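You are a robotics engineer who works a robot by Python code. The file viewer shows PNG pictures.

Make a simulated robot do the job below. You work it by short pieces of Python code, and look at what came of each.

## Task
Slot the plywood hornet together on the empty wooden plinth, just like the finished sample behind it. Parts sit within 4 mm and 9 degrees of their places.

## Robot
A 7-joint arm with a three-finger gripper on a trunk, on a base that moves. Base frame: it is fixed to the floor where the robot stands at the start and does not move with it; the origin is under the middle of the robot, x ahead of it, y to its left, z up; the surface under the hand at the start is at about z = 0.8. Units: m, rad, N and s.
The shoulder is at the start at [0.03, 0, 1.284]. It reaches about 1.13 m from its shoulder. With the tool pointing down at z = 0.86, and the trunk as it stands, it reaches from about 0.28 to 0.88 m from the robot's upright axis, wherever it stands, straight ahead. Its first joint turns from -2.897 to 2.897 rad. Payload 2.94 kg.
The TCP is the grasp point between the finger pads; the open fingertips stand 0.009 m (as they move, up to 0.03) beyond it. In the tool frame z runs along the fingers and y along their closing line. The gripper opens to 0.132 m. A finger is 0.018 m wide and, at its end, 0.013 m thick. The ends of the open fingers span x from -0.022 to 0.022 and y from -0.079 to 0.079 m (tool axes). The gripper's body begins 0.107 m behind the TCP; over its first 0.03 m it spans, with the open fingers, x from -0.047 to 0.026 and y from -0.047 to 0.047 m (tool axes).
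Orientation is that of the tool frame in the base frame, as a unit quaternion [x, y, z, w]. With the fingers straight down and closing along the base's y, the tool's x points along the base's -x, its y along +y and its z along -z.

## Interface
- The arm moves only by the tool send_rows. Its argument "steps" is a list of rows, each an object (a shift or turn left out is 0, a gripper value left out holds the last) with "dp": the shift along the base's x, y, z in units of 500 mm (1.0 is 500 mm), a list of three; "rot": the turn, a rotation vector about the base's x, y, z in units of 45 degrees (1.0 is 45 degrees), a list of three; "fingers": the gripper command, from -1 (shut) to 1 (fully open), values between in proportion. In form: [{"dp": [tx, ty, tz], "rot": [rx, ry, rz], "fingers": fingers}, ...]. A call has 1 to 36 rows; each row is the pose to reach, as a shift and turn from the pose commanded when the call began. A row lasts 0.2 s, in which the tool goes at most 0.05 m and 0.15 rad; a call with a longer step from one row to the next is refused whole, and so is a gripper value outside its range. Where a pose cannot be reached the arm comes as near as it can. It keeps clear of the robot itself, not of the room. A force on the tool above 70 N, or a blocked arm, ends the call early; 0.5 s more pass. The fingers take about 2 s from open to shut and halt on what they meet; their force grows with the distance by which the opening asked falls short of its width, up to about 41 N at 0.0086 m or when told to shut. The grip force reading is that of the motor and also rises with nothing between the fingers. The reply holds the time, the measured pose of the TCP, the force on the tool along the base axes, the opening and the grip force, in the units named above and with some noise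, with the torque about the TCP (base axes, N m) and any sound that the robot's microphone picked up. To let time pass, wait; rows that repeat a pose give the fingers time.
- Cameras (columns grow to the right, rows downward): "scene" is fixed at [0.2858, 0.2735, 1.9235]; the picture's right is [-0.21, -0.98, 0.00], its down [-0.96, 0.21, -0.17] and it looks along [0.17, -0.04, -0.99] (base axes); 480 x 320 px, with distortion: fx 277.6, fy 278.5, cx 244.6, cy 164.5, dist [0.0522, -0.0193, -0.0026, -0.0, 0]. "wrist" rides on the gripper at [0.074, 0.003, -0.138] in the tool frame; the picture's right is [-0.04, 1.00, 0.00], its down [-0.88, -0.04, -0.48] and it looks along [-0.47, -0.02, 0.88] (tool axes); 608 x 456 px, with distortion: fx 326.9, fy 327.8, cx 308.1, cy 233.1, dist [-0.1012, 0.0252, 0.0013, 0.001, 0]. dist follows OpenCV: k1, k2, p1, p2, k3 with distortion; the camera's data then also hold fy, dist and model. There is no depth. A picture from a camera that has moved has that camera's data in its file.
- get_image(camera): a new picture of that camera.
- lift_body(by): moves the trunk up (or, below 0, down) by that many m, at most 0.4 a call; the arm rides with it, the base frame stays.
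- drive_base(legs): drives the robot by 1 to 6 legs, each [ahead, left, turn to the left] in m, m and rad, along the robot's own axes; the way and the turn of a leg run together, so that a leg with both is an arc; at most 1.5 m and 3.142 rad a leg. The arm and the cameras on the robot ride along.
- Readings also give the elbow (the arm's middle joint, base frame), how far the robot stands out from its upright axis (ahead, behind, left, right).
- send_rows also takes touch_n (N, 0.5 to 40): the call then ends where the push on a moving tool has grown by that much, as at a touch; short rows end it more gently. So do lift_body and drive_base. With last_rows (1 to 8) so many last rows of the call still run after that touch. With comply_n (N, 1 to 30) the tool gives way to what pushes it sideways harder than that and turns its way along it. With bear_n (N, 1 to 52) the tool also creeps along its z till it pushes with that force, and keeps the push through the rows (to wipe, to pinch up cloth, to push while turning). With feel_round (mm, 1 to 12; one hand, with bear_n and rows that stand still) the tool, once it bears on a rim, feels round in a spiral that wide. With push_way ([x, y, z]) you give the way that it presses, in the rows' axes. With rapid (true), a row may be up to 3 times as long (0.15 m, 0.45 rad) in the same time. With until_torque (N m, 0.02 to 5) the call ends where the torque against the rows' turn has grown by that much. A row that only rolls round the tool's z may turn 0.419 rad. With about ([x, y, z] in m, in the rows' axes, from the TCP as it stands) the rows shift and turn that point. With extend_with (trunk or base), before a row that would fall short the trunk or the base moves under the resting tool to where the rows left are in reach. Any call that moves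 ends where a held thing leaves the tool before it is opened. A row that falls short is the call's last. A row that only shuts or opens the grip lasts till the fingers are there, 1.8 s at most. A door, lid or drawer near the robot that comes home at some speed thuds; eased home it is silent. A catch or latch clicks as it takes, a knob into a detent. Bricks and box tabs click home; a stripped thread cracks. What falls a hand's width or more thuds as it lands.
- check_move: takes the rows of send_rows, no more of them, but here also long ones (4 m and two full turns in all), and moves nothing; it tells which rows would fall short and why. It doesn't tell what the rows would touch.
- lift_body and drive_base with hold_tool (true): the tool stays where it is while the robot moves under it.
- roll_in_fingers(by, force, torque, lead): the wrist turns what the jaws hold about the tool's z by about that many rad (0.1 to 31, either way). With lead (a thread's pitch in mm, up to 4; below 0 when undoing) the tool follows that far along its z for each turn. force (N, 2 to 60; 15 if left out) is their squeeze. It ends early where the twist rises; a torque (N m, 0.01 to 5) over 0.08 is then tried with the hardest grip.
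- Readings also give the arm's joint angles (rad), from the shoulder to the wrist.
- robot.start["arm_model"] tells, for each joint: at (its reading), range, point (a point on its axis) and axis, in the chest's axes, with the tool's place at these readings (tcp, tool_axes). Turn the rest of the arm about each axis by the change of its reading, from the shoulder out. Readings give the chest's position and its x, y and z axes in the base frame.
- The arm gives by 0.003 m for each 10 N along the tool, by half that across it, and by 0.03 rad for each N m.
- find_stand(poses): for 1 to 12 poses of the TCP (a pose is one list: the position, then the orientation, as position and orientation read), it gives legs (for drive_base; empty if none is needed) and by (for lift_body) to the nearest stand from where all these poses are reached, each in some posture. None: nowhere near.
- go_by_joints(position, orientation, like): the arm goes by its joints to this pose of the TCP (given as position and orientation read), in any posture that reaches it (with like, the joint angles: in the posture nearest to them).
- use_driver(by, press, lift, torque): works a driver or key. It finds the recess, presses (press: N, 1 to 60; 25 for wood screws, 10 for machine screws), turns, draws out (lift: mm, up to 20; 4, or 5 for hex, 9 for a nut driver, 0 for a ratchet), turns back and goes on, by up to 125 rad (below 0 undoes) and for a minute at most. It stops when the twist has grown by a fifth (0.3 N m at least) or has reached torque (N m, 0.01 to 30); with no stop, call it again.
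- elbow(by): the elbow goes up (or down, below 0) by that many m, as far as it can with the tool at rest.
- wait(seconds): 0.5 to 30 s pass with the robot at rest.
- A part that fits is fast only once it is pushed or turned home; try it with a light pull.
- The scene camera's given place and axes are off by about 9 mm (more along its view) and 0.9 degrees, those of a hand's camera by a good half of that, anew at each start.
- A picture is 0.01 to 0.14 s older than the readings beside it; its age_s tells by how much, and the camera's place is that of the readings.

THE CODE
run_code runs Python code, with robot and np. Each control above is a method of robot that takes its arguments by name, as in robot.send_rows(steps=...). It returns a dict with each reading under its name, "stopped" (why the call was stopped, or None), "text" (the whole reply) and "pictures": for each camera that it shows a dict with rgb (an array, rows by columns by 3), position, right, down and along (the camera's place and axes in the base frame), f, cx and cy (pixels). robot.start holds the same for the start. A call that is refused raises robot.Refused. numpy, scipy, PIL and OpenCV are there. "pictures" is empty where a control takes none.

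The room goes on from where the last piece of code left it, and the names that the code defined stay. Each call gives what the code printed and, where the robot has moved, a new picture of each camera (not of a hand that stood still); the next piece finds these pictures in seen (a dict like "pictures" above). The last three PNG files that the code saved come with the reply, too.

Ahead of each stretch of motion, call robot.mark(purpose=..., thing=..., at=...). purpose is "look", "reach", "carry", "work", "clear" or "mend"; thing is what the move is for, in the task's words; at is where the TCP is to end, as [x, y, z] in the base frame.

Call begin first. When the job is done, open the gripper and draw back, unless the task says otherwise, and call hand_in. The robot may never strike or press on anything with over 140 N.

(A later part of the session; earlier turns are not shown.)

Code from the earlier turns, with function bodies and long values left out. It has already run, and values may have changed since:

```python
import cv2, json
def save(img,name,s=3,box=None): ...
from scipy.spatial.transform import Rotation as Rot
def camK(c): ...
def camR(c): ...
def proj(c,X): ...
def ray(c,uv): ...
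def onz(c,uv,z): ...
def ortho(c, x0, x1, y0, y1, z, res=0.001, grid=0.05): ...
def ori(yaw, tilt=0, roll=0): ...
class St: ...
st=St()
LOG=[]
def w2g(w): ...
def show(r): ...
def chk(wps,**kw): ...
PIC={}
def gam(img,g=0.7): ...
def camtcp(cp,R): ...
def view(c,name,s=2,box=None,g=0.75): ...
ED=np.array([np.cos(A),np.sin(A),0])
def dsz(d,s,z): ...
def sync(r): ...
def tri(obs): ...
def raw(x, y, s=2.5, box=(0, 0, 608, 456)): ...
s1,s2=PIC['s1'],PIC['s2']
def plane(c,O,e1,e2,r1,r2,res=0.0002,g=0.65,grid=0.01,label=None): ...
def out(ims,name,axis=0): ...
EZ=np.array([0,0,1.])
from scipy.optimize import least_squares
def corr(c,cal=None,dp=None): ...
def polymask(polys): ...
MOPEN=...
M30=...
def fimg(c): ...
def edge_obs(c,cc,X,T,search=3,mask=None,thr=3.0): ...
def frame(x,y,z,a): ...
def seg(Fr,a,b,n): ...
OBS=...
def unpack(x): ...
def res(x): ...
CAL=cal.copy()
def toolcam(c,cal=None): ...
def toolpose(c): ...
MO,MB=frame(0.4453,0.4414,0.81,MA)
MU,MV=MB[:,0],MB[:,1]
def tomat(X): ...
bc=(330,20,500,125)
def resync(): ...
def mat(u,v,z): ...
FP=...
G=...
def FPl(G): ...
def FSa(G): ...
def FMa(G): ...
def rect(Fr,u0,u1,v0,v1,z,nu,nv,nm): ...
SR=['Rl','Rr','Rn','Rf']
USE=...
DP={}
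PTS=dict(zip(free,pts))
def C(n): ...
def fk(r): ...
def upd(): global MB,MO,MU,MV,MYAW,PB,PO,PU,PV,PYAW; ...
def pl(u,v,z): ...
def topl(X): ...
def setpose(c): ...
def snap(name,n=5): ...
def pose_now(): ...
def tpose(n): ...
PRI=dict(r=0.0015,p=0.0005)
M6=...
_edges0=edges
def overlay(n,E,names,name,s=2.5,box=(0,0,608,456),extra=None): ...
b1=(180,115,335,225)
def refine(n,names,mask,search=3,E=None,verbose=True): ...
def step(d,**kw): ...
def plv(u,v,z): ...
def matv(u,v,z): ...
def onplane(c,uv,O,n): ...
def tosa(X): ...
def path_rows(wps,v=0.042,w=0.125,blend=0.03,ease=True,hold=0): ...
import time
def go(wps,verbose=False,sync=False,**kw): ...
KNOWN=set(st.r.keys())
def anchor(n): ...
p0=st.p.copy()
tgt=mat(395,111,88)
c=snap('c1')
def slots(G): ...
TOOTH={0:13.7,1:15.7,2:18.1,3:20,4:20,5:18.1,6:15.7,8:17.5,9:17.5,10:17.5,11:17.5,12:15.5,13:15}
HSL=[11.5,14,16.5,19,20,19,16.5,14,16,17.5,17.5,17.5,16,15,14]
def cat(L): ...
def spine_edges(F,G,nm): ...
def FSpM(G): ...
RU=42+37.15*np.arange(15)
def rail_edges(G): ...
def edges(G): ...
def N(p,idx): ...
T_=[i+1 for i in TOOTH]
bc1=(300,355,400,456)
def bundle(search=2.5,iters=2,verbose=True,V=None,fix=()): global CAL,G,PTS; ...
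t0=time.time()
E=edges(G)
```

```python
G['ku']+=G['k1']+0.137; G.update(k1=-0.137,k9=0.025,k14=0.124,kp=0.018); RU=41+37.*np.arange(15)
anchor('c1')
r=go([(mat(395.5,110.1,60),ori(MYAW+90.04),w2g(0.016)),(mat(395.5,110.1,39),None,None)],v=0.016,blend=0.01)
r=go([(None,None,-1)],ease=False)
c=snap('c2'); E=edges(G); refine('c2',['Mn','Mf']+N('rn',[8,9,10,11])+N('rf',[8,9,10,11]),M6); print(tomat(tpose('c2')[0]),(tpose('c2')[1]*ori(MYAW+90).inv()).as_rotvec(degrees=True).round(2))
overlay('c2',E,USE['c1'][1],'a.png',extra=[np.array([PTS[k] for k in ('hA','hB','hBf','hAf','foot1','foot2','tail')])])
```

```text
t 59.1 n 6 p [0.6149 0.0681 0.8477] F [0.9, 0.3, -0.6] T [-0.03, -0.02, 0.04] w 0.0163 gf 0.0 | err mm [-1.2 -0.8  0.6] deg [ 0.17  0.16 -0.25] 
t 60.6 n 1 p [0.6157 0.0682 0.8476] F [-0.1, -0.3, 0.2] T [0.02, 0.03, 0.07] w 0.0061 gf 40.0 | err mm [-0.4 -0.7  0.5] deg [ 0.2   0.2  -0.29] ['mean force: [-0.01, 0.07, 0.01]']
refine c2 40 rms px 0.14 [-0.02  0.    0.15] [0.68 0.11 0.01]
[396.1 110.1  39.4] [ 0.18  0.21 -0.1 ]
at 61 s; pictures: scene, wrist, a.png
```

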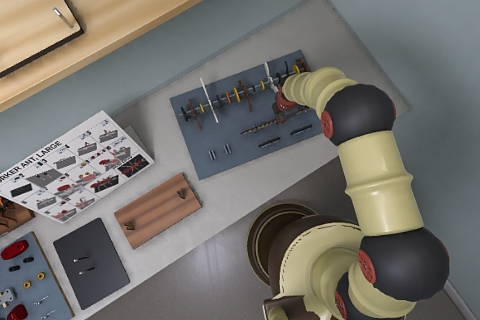

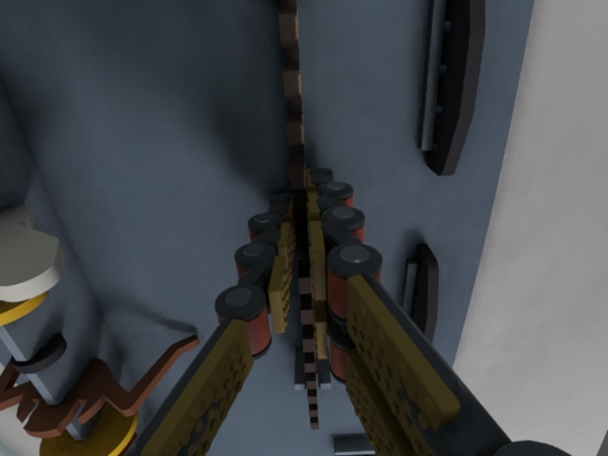

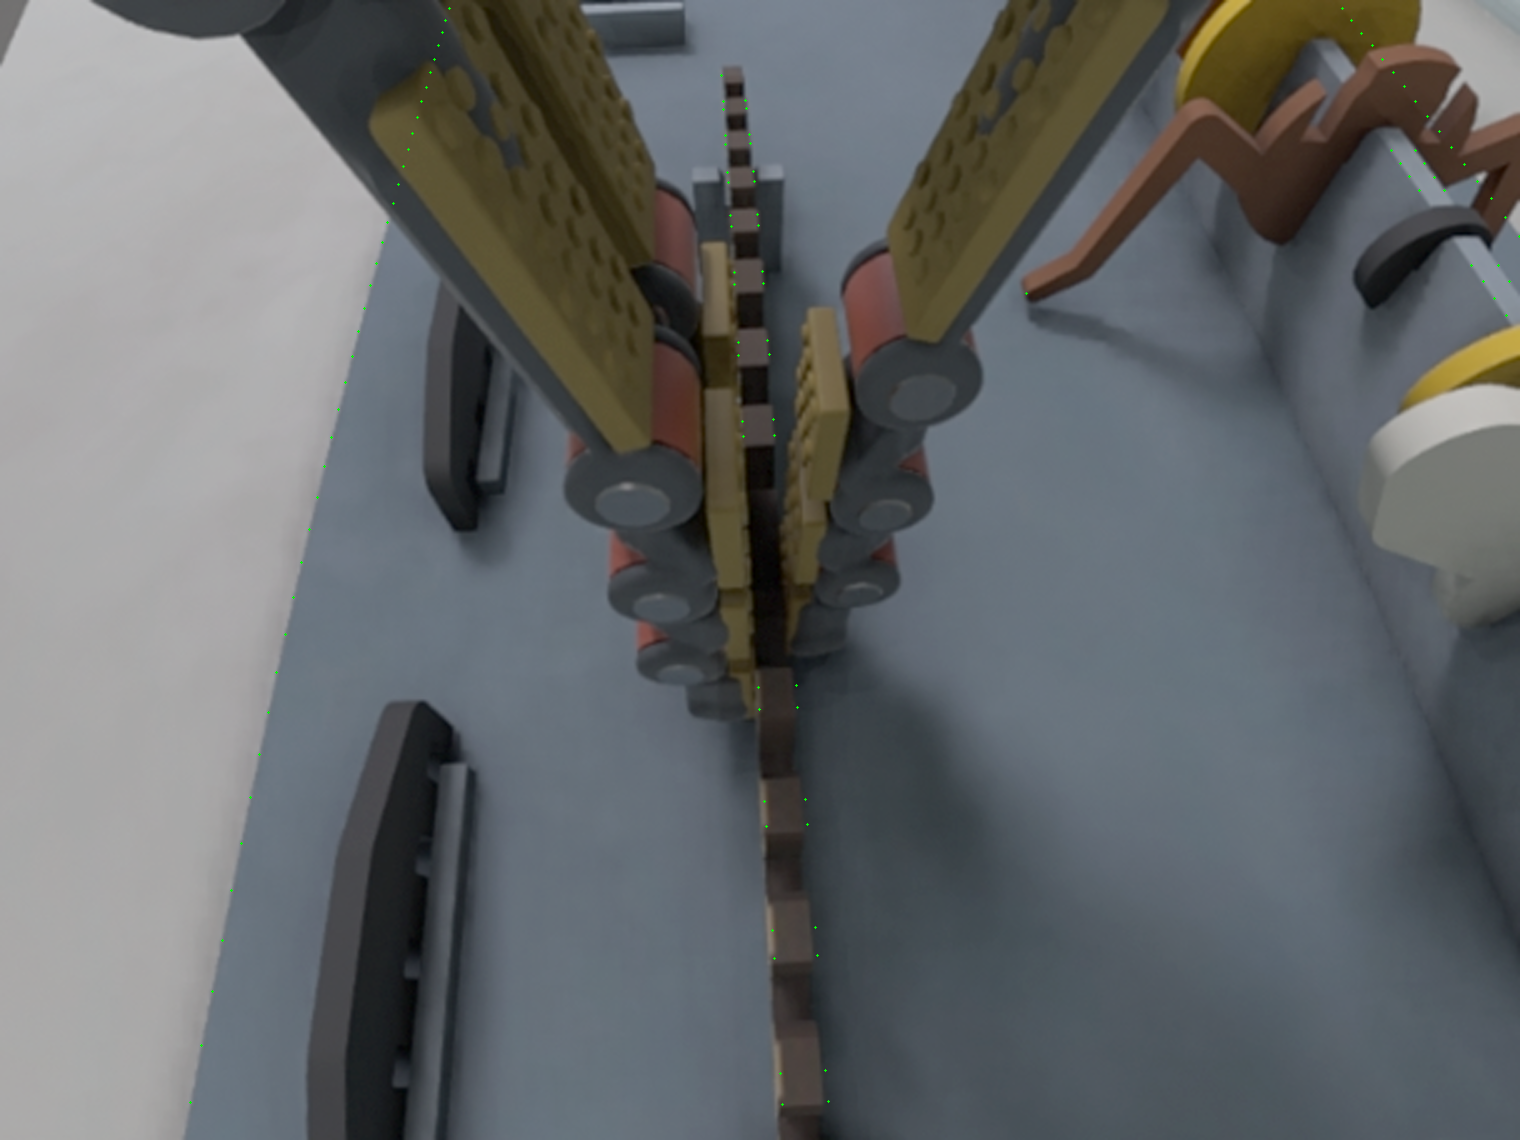

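```python
def inhand(n,O,Bm):
    p,R=tpose(n); return R.inv().apply(O-p),R.inv()*Rot.from_matrix(Bm)
def toolfor(H,O,Bm):
    R=Rot.from_matrix(Bm)*H[1].inv(); return O-R.apply(H[0]),R
def partat(n,H):
    p,R=tpose(n); return p+R.apply(H[0]),R*H[1]
HK=inhand('c2',*FSpM(G)); print(HK[0]*1000)
anchor('c2'); p0=st.p.copy()
tgt,Rt=toolfor(HK,pl(0,0,79),PB)
robot.mark(purpose='carry',thing='spine',at=(tgt-[0,0,0.031]).tolist())
r=go([(p0+[0,0,0.085],None,None),(tgt+[0,0,0.02]+plv(10,0,0),Rt,None),(tgt,None,None)],blend=[0.045,0.02],v=[0.025,0.042,0.012])
c=snap('c3'); refine('c3',['Pn','Pf','Pl'],M6)
O,Rk=partat('c3',HK); print(topl(O),(Rot.from_matrix(PB).inv()*Rk).as_rotvec(degrees=True).round(2))
E=edges(G); Ek=spine_edges((O,Rk.as_matrix()),G,'q'); E.update(Ek)
overlay('c3',E,['Pn','Pf','Pl']+N('qn',T_)+N('qf',T_),'a.png'); view(c,'b.png',9,(250,300,380,440),0.6)
```

```text
[-6.12997704 -0.07444982 11.58920785]
t 65.4 n 22 p [0.3667 0.6148 0.9156] F [-0.1, -0.7, 0.0] T [-0.02, 0.04, 0.02] w 0.0061 gf 40.2 | err mm [-0.5  1.1  0. ] deg [ 0.01 -0.09  0.22] 
refine c3 58 rms px 0.13 [-0.01 -0.01 -0.02] [0.07 0.02 0.12]
[-1.1  0.  79.1] [ 0.1  -0.03  0.2 ]
at 65 s; pictures: scene, wrist, a.png, b.png
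```

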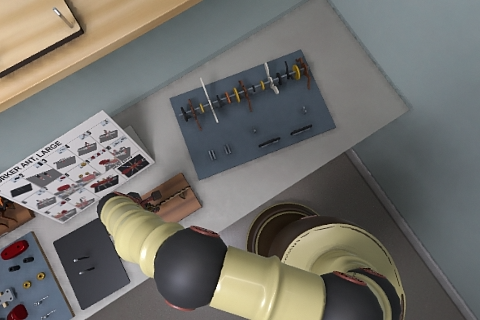

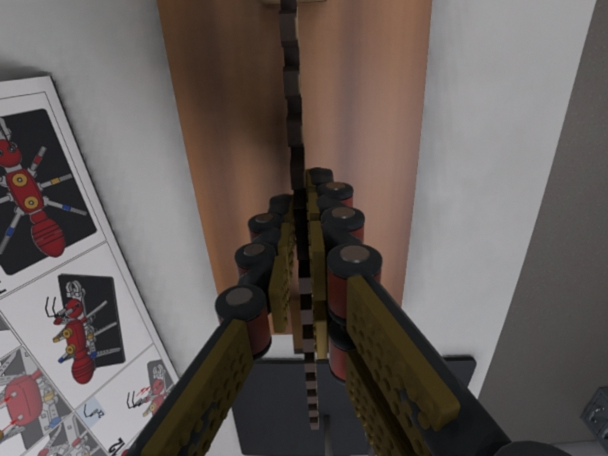

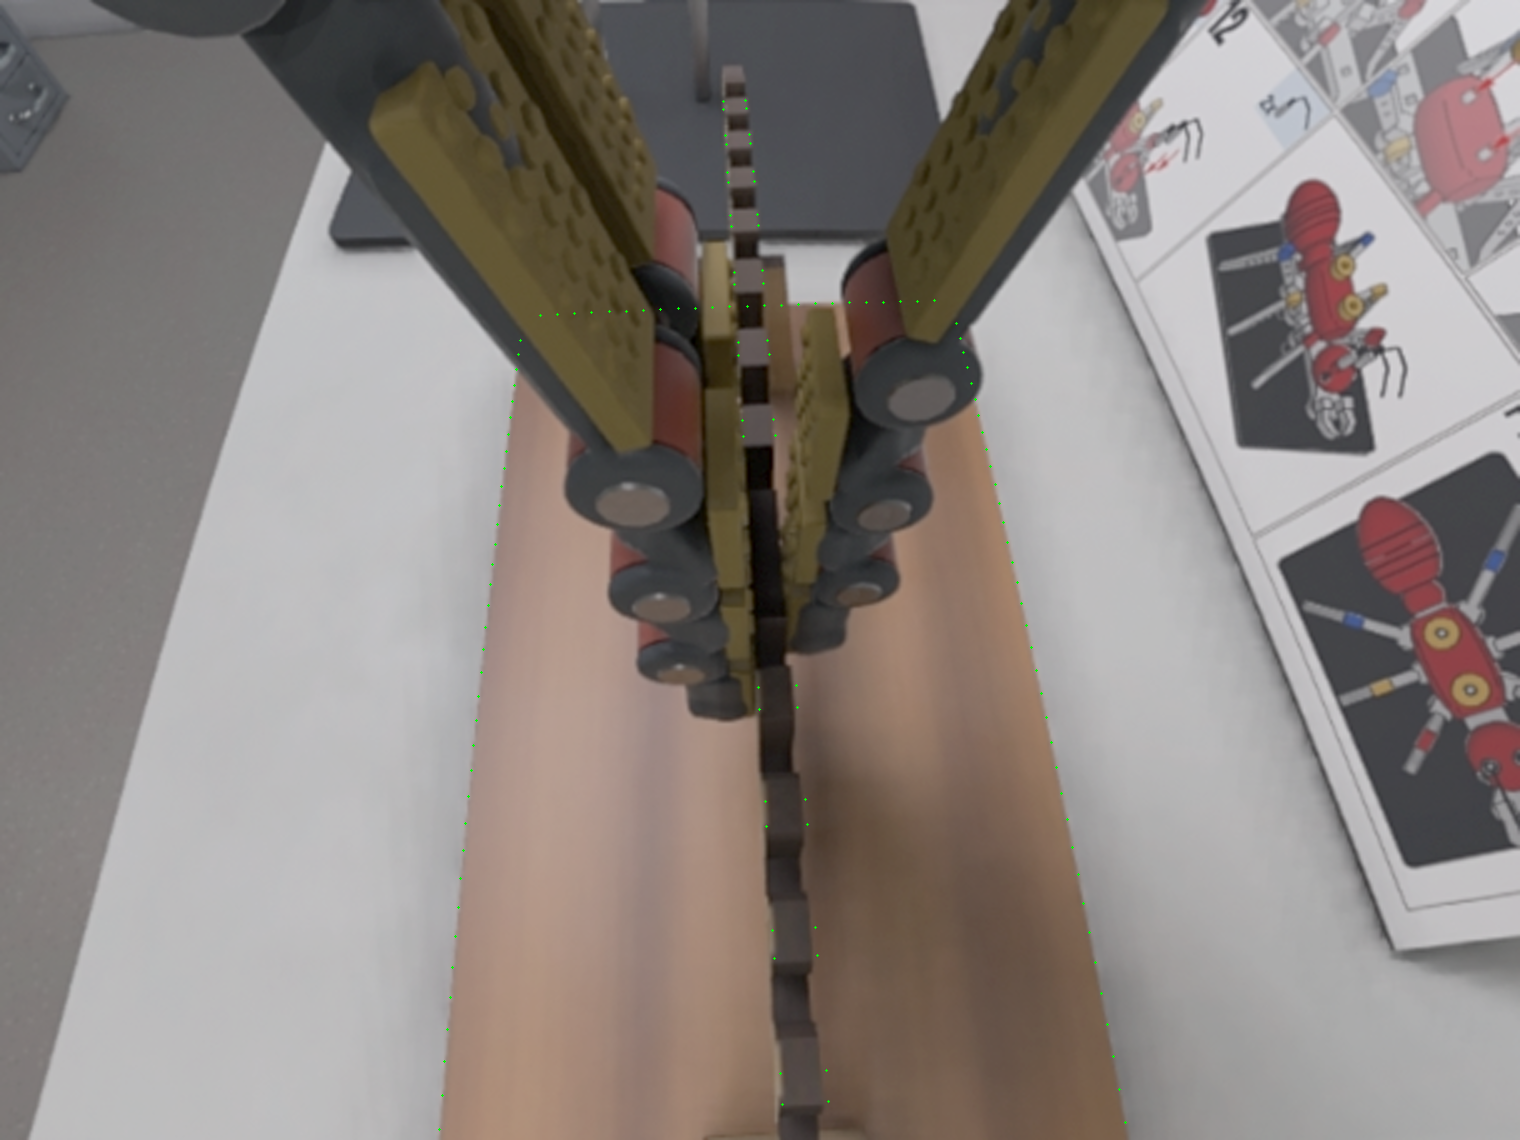

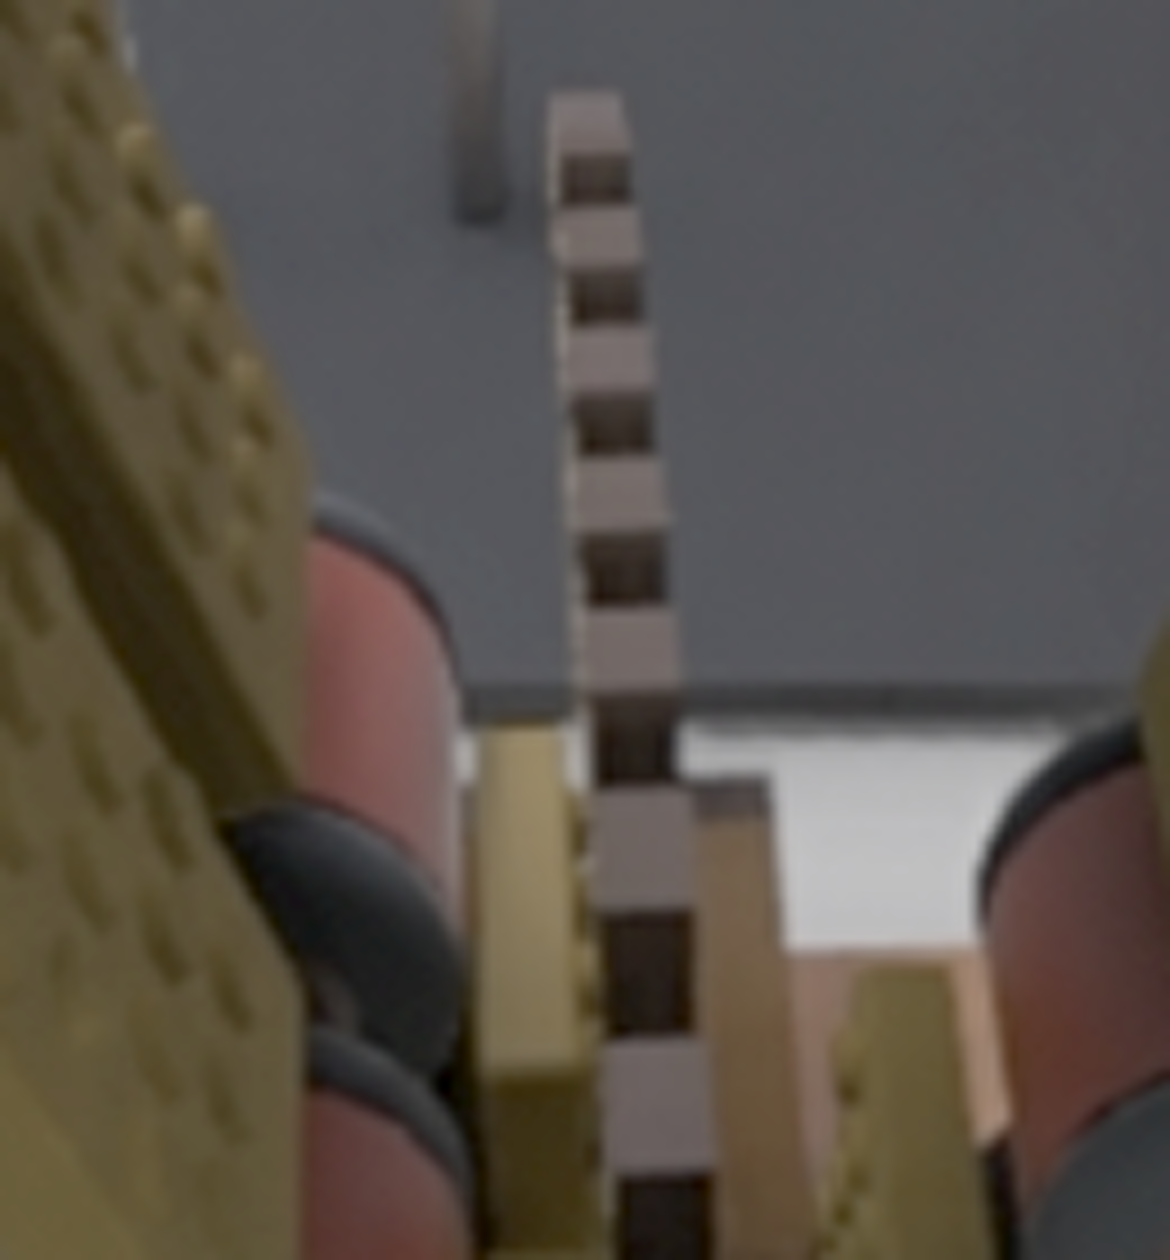

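```python
p0=st.p.copy()
r=go([(p0+plv(1.1,0.5,-6),None,None),(p0+plv(1.1,0.5,-38),None,None)],v=[0.002,0.0025],ease=False,blend=0,touch_n=9)
c=snap('c4'); refine('c4',['Pn','Pf','Pl'],M6)
O,Rk=partat('c4',HK); print(topl(O),(Rot.from_matrix(PB).inv()*Rk).as_rotvec(degrees=True).round(2))
E=edges(G); Ek=spine_edges((O,Rk.as_matrix()),G,'q'); E.update(Ek)
overlay('c4',E,['Pn','Pf','Pl']+N('qn',T_)+N('qf',T_),'a.png')
SO,SB=FSa(G); SU,SV=SB[:,0],SB[:,1]; print({k:tosa(v).tolist() for k,v in PTS.items() if k.startswith('S')})
```

```text
t 68.9 n 16 p [0.3669 0.6142 0.8835] F [-1.2, -1.1, 8.4] T [-0.05, 0.06, 0.04] w 0.0061 gf 40.4 | err mm [-1.2  1.4  5.9] deg [ 0.09 -0.12  0.23] 
refine c4 56 rms px 0.11 [-0.06 -0.08  0.02] [ 0.72 -0.24 -0.82]
[ 0.1  0.5 46. ] [ 0.2  -0.03  0.25]
{'Stail': [-165.5, -2.1, 48.2], 'Shind': [25.1, -70.4, 3.0], 'Smid': [61.2, -70.4, 2.9], 'Sfront': [97.7, -69.4, 1.7], 'Sant': [142.5, 38.1, 89.6], 'Spost': [-109.4, -19.7, 2.9], 'Swing': [80.2, 88.8, 104.6], 'Swing2': [43.8, 62.4, 90.1]}
at 69 s; pictures: scene, wrist, a.png
```

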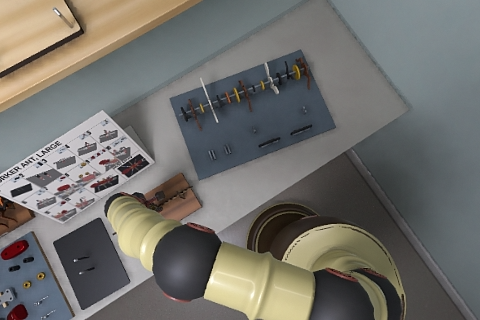

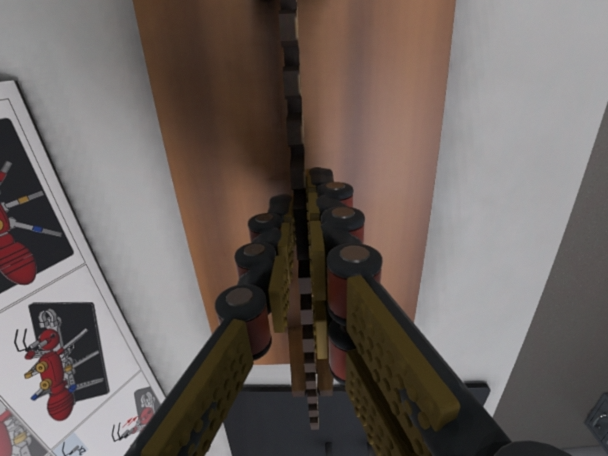

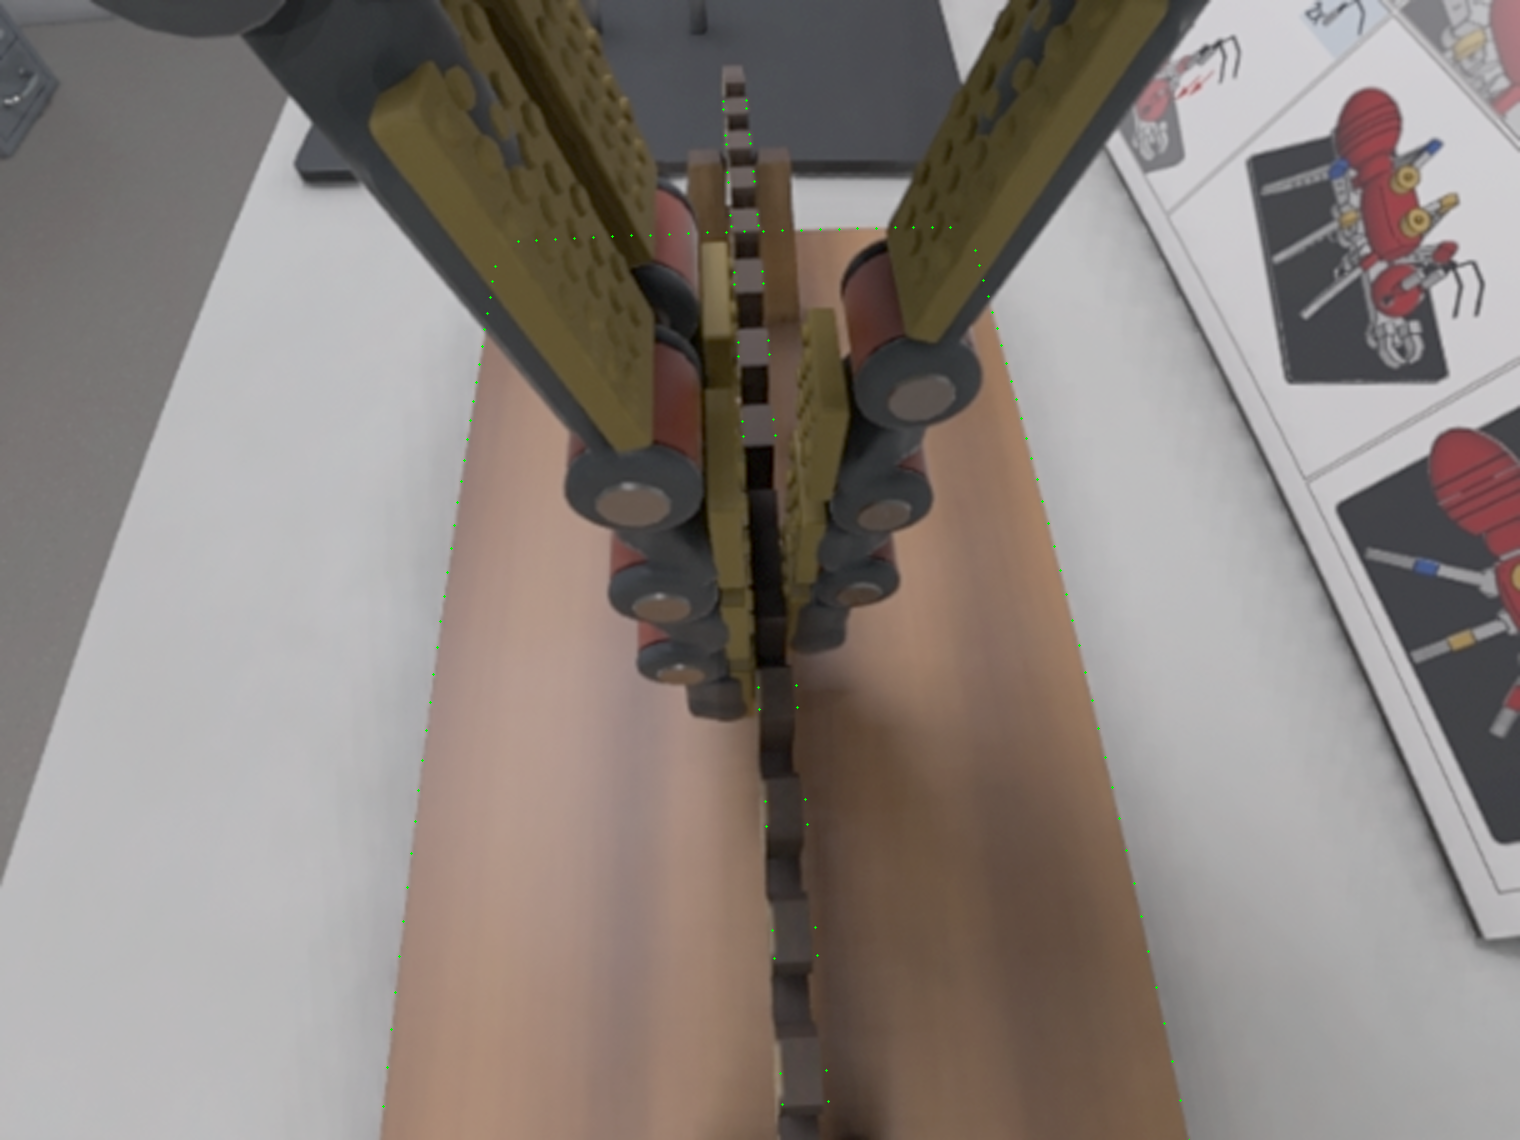

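```python
def rackface(n,i,side,r=0.035,zr=None,res=0.00014):
    return plane(C(n),mat(RU[i-1]+3*side,G['rv']*1000,0),MV,EZ,(-r,r),zr or (0.05-r,0.05+r),res,label=n+' #%d'%i)
out([np.concatenate([rackface('c1',9,1),rackface('c2',9,1),rackface('b1',9,-1)],1),np.concatenate([rackface('c1',10,1),rackface('b1',10,-1),rackface('p1',3,-1)],1)],'a.png')
out([np.concatenate([rackface('c1',7,1),rackface('a1',7,-1),rackface('a3',6,-1)],1),np.concatenate([rackface('c1',8,1),rackface('c2',8,1),rackface('p1',1,-1)],1)],'b.png')
```

```text
at 69 s; pictures: a.png, b.png
```

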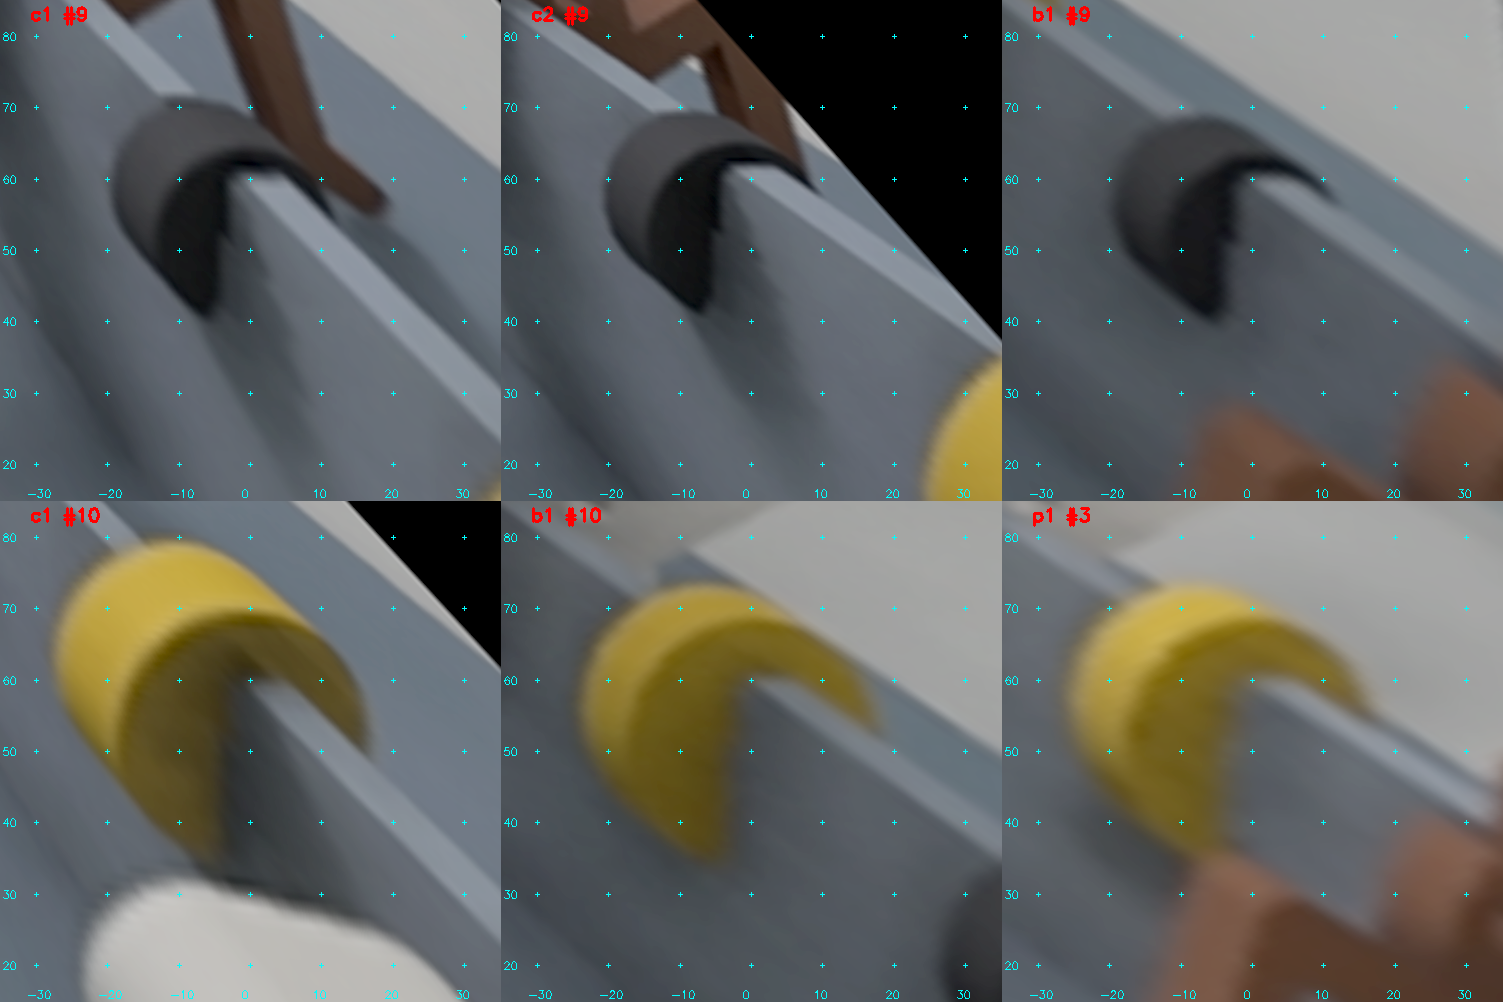

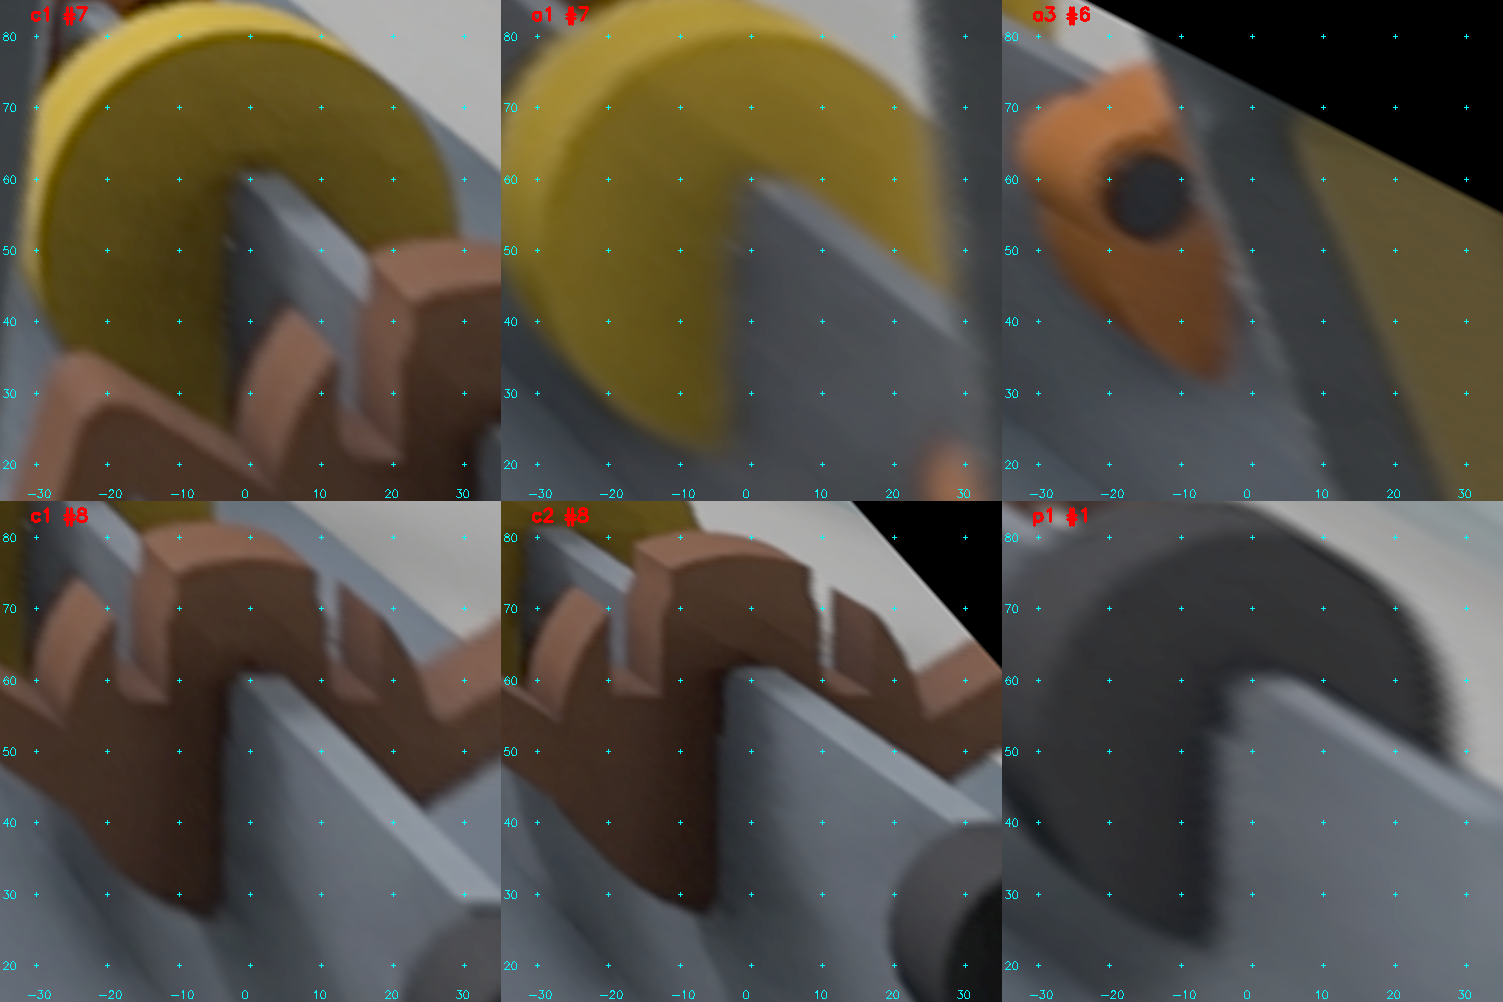

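```python
from scipy.spatial import cKDTree
ZR=51.8; ZS=46.0; RV=G['rv']*1000; SU_=slots(G)*1000
def tipz(w): return 27.2-22*(w/132.)**2
def hand_pieces(w):
    t=tipz(w); h=w/2; P_=[]
    for s,xr in ((-1,(-9,9)),(1,(-22,22))):
        P_.append([(x,s*y,z) for x in xr for y,z in ((h,t+1),(h+13,t+1),(h,t-25),(h+14,t-25))])
        xr2=(xr[0]-3,xr[1]+3)
        P_.append([(x,s*y,z) for x in xr2 for y,z in ((h,t-25),(h+18,t-25),(h+1,t-85),(h+24,t-85))])
        P_.append([(x,s*y,z) for x in xr2 for y,z in ((h+4,t-80),(h+24,t-80),(18,-107),(47,-107))])
    return [np.array(p,float)/1000 for p in P_]
def hmask(w,grow=2):
    m=np.zeros((456,608),np.uint8); t=toolcam(s1)
    for p in hand_pieces(w):
        a=np.linspace(0,1,8)[:,None,None,None]; q=(p[None,:,None]*a+p[None,None]*(1-a)).reshape(-1,3)
        uv=proj(t,q); uv=uv[uv[:,0]>-5000]
        cv2.fillConvexPoly(m,cv2.convexHull(uv.round().astype(np.int32)),1)
    return cv2.dilate(m,np.ones((2*grow+1,2*grow+1),np.uint8)).astype(bool)
def dens(p,n=7):
    a=np.linspace(0,1,n)[:,None,None,None]; return np.unique((p[None,:,None]*a+p[None,None]*(1-a)).reshape(-1,3).round(4),axis=0)
def hand_pts(w):
    body=np.array([(x,y,z) for x in (-47,26) for y in (-47,47) for z in (-107,-160)])/1000; camb=np.array([(x,y,z) for x in (50,100) for y in (-25,25) for z in (-115,-160)])/1000
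    return np.concatenate([dens(p,9) for p in hand_pieces(w)]+[dens(body),dens(camb)])
def circ(r): a=np.linspace(0,2*np.pi,40); return np.c_[r*np.cos(a),r*np.sin(a)]
def poly(p,sym=True):
    p=np.array(p,float); o=np.concatenate([np.linspace(a,b,max(2,int(np.linalg.norm(b-a)/3))) for a,b in zip(p[:-1],p[1:])]); return np.r_[o,o*[-1,1]]
SH={'d12':circ(12.5),'d17':circ(17.5),'d24':circ(24),'d29':circ(29.5),
 'legs':np.r_[circ(25.5),poly([(24,3),(44,16),(60,-32),(72,-44),(55,-35),(40,5),(22,-9)])],
 'wingL':np.r_[circ(25.5),poly([(24,8),(55,50),(88,62),(97,55),(92,42),(60,22),(25,0)])],
 'wingS':np.r_[circ(25.5),poly([(24,8),(38,40),(62,47),(70,40),(66,28),(45,12),(25,0)])],
 'head':np.r_[circ(20.5),poly([(15,15),(23,8),(22,0)])],'ant':np.r_[circ(13),poly([(6,10),(17,40),(40,48),(41,44),(20,34),(11,6)])]}
RACK={1:'d29',2:'legs',3:'d17',4:'wingL',5:'d24',6:'head',7:'d29',8:'legs',9:'d12',10:'d17',11:'wingS',12:'d24',13:'ant',14:'d29',15:'legs'}
PLACED={}; STRIPS=[(324,40),(464,40)]
def part_pts(k): return np.concatenate([np.c_[np.full(len(SH[k]),s),SH[k]] for s in (-3,3)])/1000
def obstacles(skip=None):
    L=[part_pts(k)@MB.T+mat(RU[i-1],RV,ZR) for i,k in RACK.items() if i!=skip]+[part_pts(k)@PB.T+pl(SU_[i-1],0,ZS) for i,k in PLACED.items()]
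    L.append(np.array([mat(u,RV+s,61.8) for u in np.arange(20,582,3) for s in (-3,3)]))
    L.append(np.array([pl(u,s,ZS+np.interp(u,[-167,-137,-65,-5,12,22,100,150,167],[0,11.5,20.5,13,9,17.5,17.5,14,0])) for u in np.arange(-167,168,3) for s in (-3,3)]))
    L.append(np.array([pl(u+s,v,56) for u in (-110,110) for s in (-3,3) for v in np.arange(-13,14,3)]))
    L+= [np.array([mat(u+a,v,34) for a in np.arange(-46,47,4)]) for u,v in STRIPS]
    a,b=PTS['board_bl'],PTS['board_br']; up=ED*0.15+EZ*0.30
    L.append(np.array([a+(b-a)*s+up*t for s in np.linspace(0,1,40) for t in np.linspace(0,1,40)]))
    return np.concatenate(L)
def clearance(wps,w,held=None,skip=None,**kw):
    rows,_,_,_=path_rows(wps,**kw); T=cKDTree(obstacles(skip)); H=hand_pts(w); o=[]
    Q=np.array([[0]*6]+[list(np.array(x['dp'])*0.5)+list(np.array(x['rot'])*np.pi/4) for x in rows])
    for i in range(1,len(Q)):
        dh=dp=9
        for f in (0.25,0.5,0.75,1):
            q=Q[i-1]*(1-f)+Q[i]*f; R=Rot.from_rotvec(q[3:])*st.R; p=st.p+q[:3]
            dh=min(dh,T.query(R.apply(H)+p)[0].min())
            if held is not None: dp=min(dp,T.query(R.apply(held)+p)[0].min())
        o.append((int(dh*1000),int(dp*1000)) if held is not None else int(dh*1000))
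    return o
im=gam(PIC['c1']['rgb'],0.6).copy(); m=hmask(26); im[m&~cv2.erode(m.astype(np.uint8),np.ones((3,3),np.uint8)).astype(bool)]=(0,255,0); save(im[::-1,::-1],'a.png',2)
RE=ori(MYAW+90); tgt=mat(RU[8]-6.5,RV,69.3+36); p0=st.p+[0,0,0.005]
wp=[(p0+[0,0,0.07],None,None),(mat(215,120,140),None,w2g(0.04)),(tgt+[0,0,0.025]+matv(-6,-10,0),RE,None),(tgt,None,None)]
print(clearance(wp,40,blend=[0.035,0.1,0.025])); chk(wp,blend=[0.035,0.1,0.025])
```

```text
[16, 16, 24, 37, 36, 37, 39, 53, 80, 64, 37, 26, 28, 56, 37, 28, 24, 16, 10]
19 every row is in reach
at 69 s; pictures: scene, wrist, a.png
```

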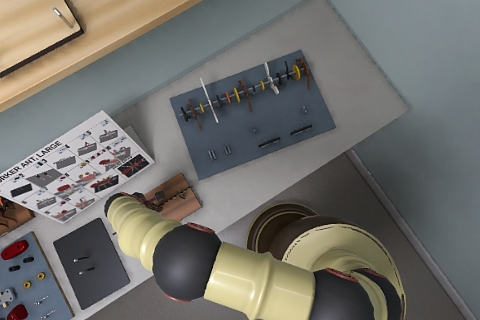

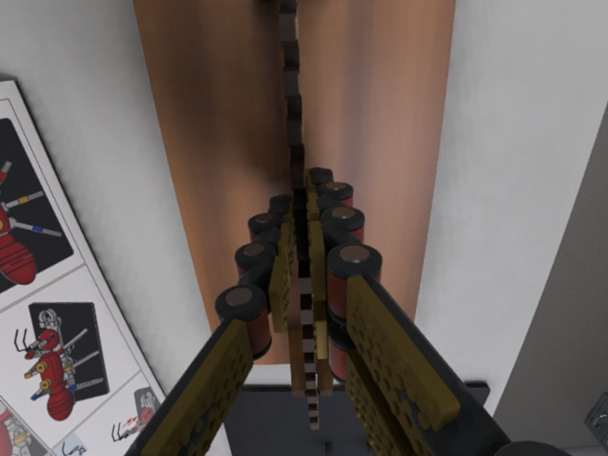

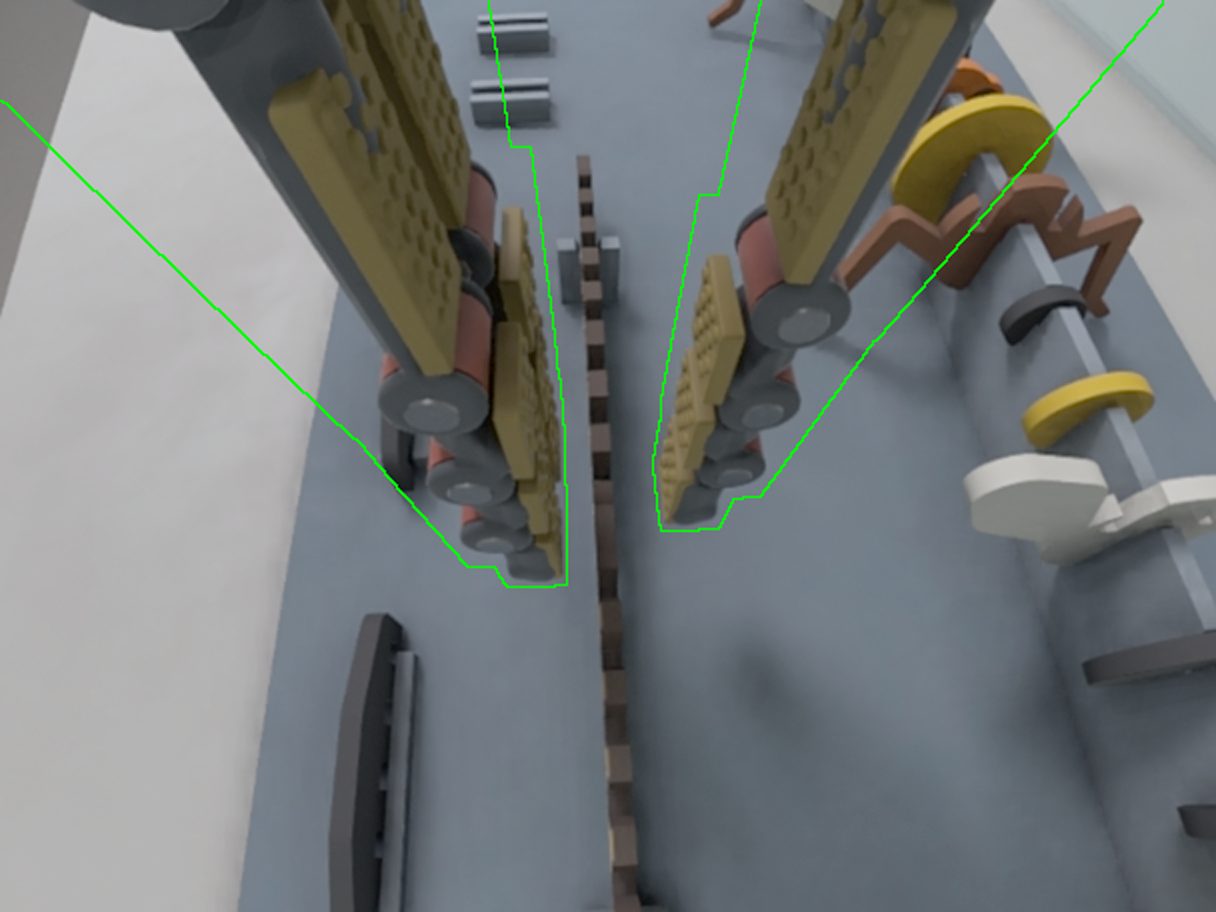

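```python
def disc_edges(O,Bm,r,cam,th=(-15,195),n=24,hide=8):
    X=[];T=[]; cp=(cam-O)@Bm
    for s in (-1,1):
        for a in np.radians(np.linspace(*th,n)):
            nn=np.array([0,np.cos(a),np.sin(a)]); q=np.array([s*0.003,0,0])+nn*r/1000; d=cp-q
            if not (d[0]*s>0.002 or d@nn>0.15*np.linalg.norm(d)): continue
            X.append(q); T.append([0,-np.sin(a),np.cos(a)])
    return np.array(X)@Bm.T+O,np.array(T)@Bm.T
robot.mark(purpose='clear',thing='spine',at=(st.p+[0,0,0.06]).tolist())
r=go([(st.p+[0,0,0.005],None,w2g(0.022))],ease=False,v=0.002,hold=1)
p0=st.p.copy()
robot.mark(purpose='reach',thing='smallest black abdomen disc',at=mat(RU[8]-6.5,RV,69.3).tolist())
wp=[(p0+[0,0,0.07],None,None),(mat(215,120,140),None,w2g(0.04)),(tgt+[0,0,0.025]+matv(-6,-10,0),RE,None),(tgt,None,None)]
r=go(wp,blend=[0.035,0.1,0.025],v=[0.03,0.045,0.04,0.012])
c=snap('d1'); E=edges(G); E['d']=disc_edges(mat(RU[8],RV,ZR),MB,12.5,C('d1')['position']); E['d2']=disc_edges(mat(RU[9],RV,ZR),MB,17.5,C('d1')['position'])
nm=['Mf','d','d2']+N('rn',[9,10])+N('rf',[9,10])
refine('d1',nm,hmask(40),E=E); print(tomat(tpose('d1')[0]),(tpose('d1')[1]*RE.inv()).as_rotvec(degrees=True).round(2),st.r['elbow'])
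overlay('d1',E,nm,'a.png')
```

```text
t 69.9 n 4 p [0.3672 0.6131 0.8839] F [-1.2, 0.5, 1.8] T [-0.01, 0.05, 0.01] w 0.0216 gf 0.1 | err mm [-0.9  0.3  1.3] deg [0.07 0.02 0.25] 
t 74.5 n 21 p [0.7538 0.157  0.9146] F [0.1, 0.5, 0.4] T [0.02, 0.04, 0.01] w 0.0399 gf 0.0 | err mm [0.2 0.7 1.2] deg [ 0.12 -0.06 -0.02] 
refine d1 99 rms px 0.23 [-0.11  0.04  0.07] [-0.74 -1.09 -0.01]
[331.1 258.8 106.3] [ 0.01 -0.02  0.04] [0.428, 0.1178, 1.4535]
at 75 s; pictures: scene, wrist, a.png
```

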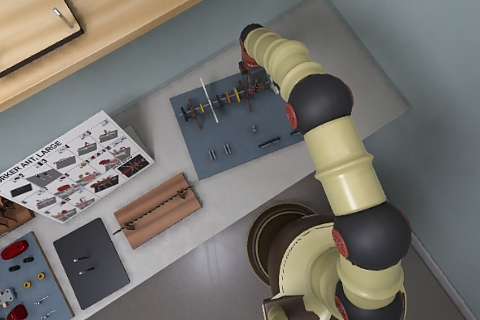

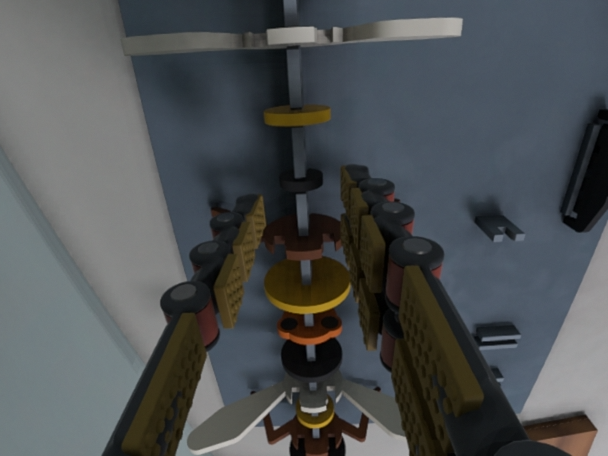

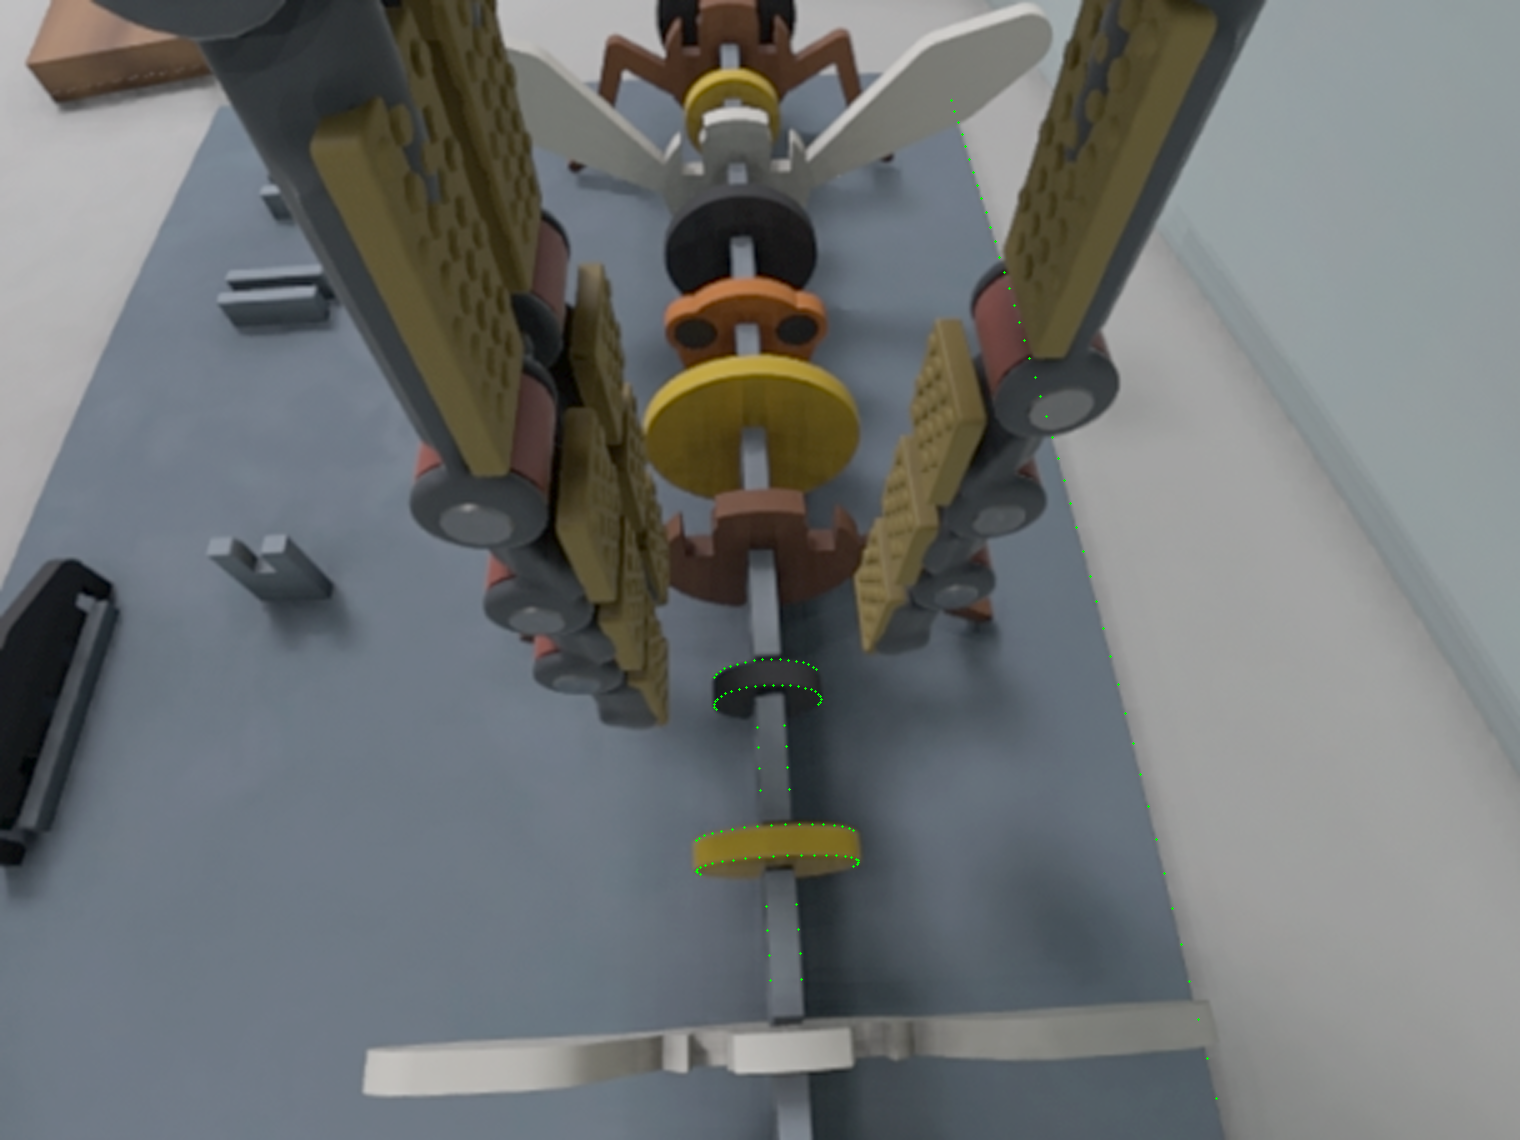

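```python
anchor('d1')
r=go([(mat(RU[8]-6.5,RV,85),RE,w2g(0.034)),(mat(RU[8]-6.5,RV,69.3),None,None)],v=0.012,blend=0.005,touch_n=6)
c=snap('d2'); E=edges(G); E['d']=disc_edges(mat(RU[8],RV,ZR),MB,12.5,C('d2')['position']); E['d2']=disc_edges(mat(RU[9],RV,ZR),MB,17.5,C('d2')['position'])
refine('d2',nm,hmask(34),E=E); print(tomat(tpose('d2')[0]))
i1=overlay('d2',E,nm,None,5,(230,100,380,290))
if not r['stopped'] and np.abs(tomat(tpose('d2')[0])[:2]-[RU[8]-6.5,RV]).max()<1.3:
    r=go([(None,None,w2g(0.020))],ease=False)
    c=snap('d3'); refine('d3',[n for n in nm if n!='d'],hmask(25),E=E); print(tomat(tpose('d3')[0]))
    out([i1,overlay('d3',E,nm,None,5,(230,100,380,290))],'a.png',1)
else: out([i1],'a.png')
```

```text
t 76.4 n 6 p [0.754  0.1568 0.877 ] F [-0.4, -0.5, -0.9] T [-0.01, 0.0, 0.03] w 0.0341 gf 0.0 | err mm [ 0.3  0.4 -0.4] deg [-0.04  0.24  0.08] 
refine d2 100 rms px 0.3 [-0.04 -0.08  0.02] [-0.26 -1.23  0.57]
[331.4 259.7  69.4]
t 77.4 n 1 p [0.754  0.157  0.8771] F [-0.9, -0.3, -0.4] T [0.0, -0.03, 0.04] w 0.0251 gf 18.4 | err mm [ 0.4  0.6 -0.3] deg [-0.11  0.2   0.08] ['mean force: [0.08, 0.01, -0.14]']
refine d3 74 rms px 0.21 [-0.06 -0.07  0.03] [-0.19 -1.22  0.35]
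[331.3 259.8  69.2]
at 77 s; pictures: scene, wrist, a.png
```

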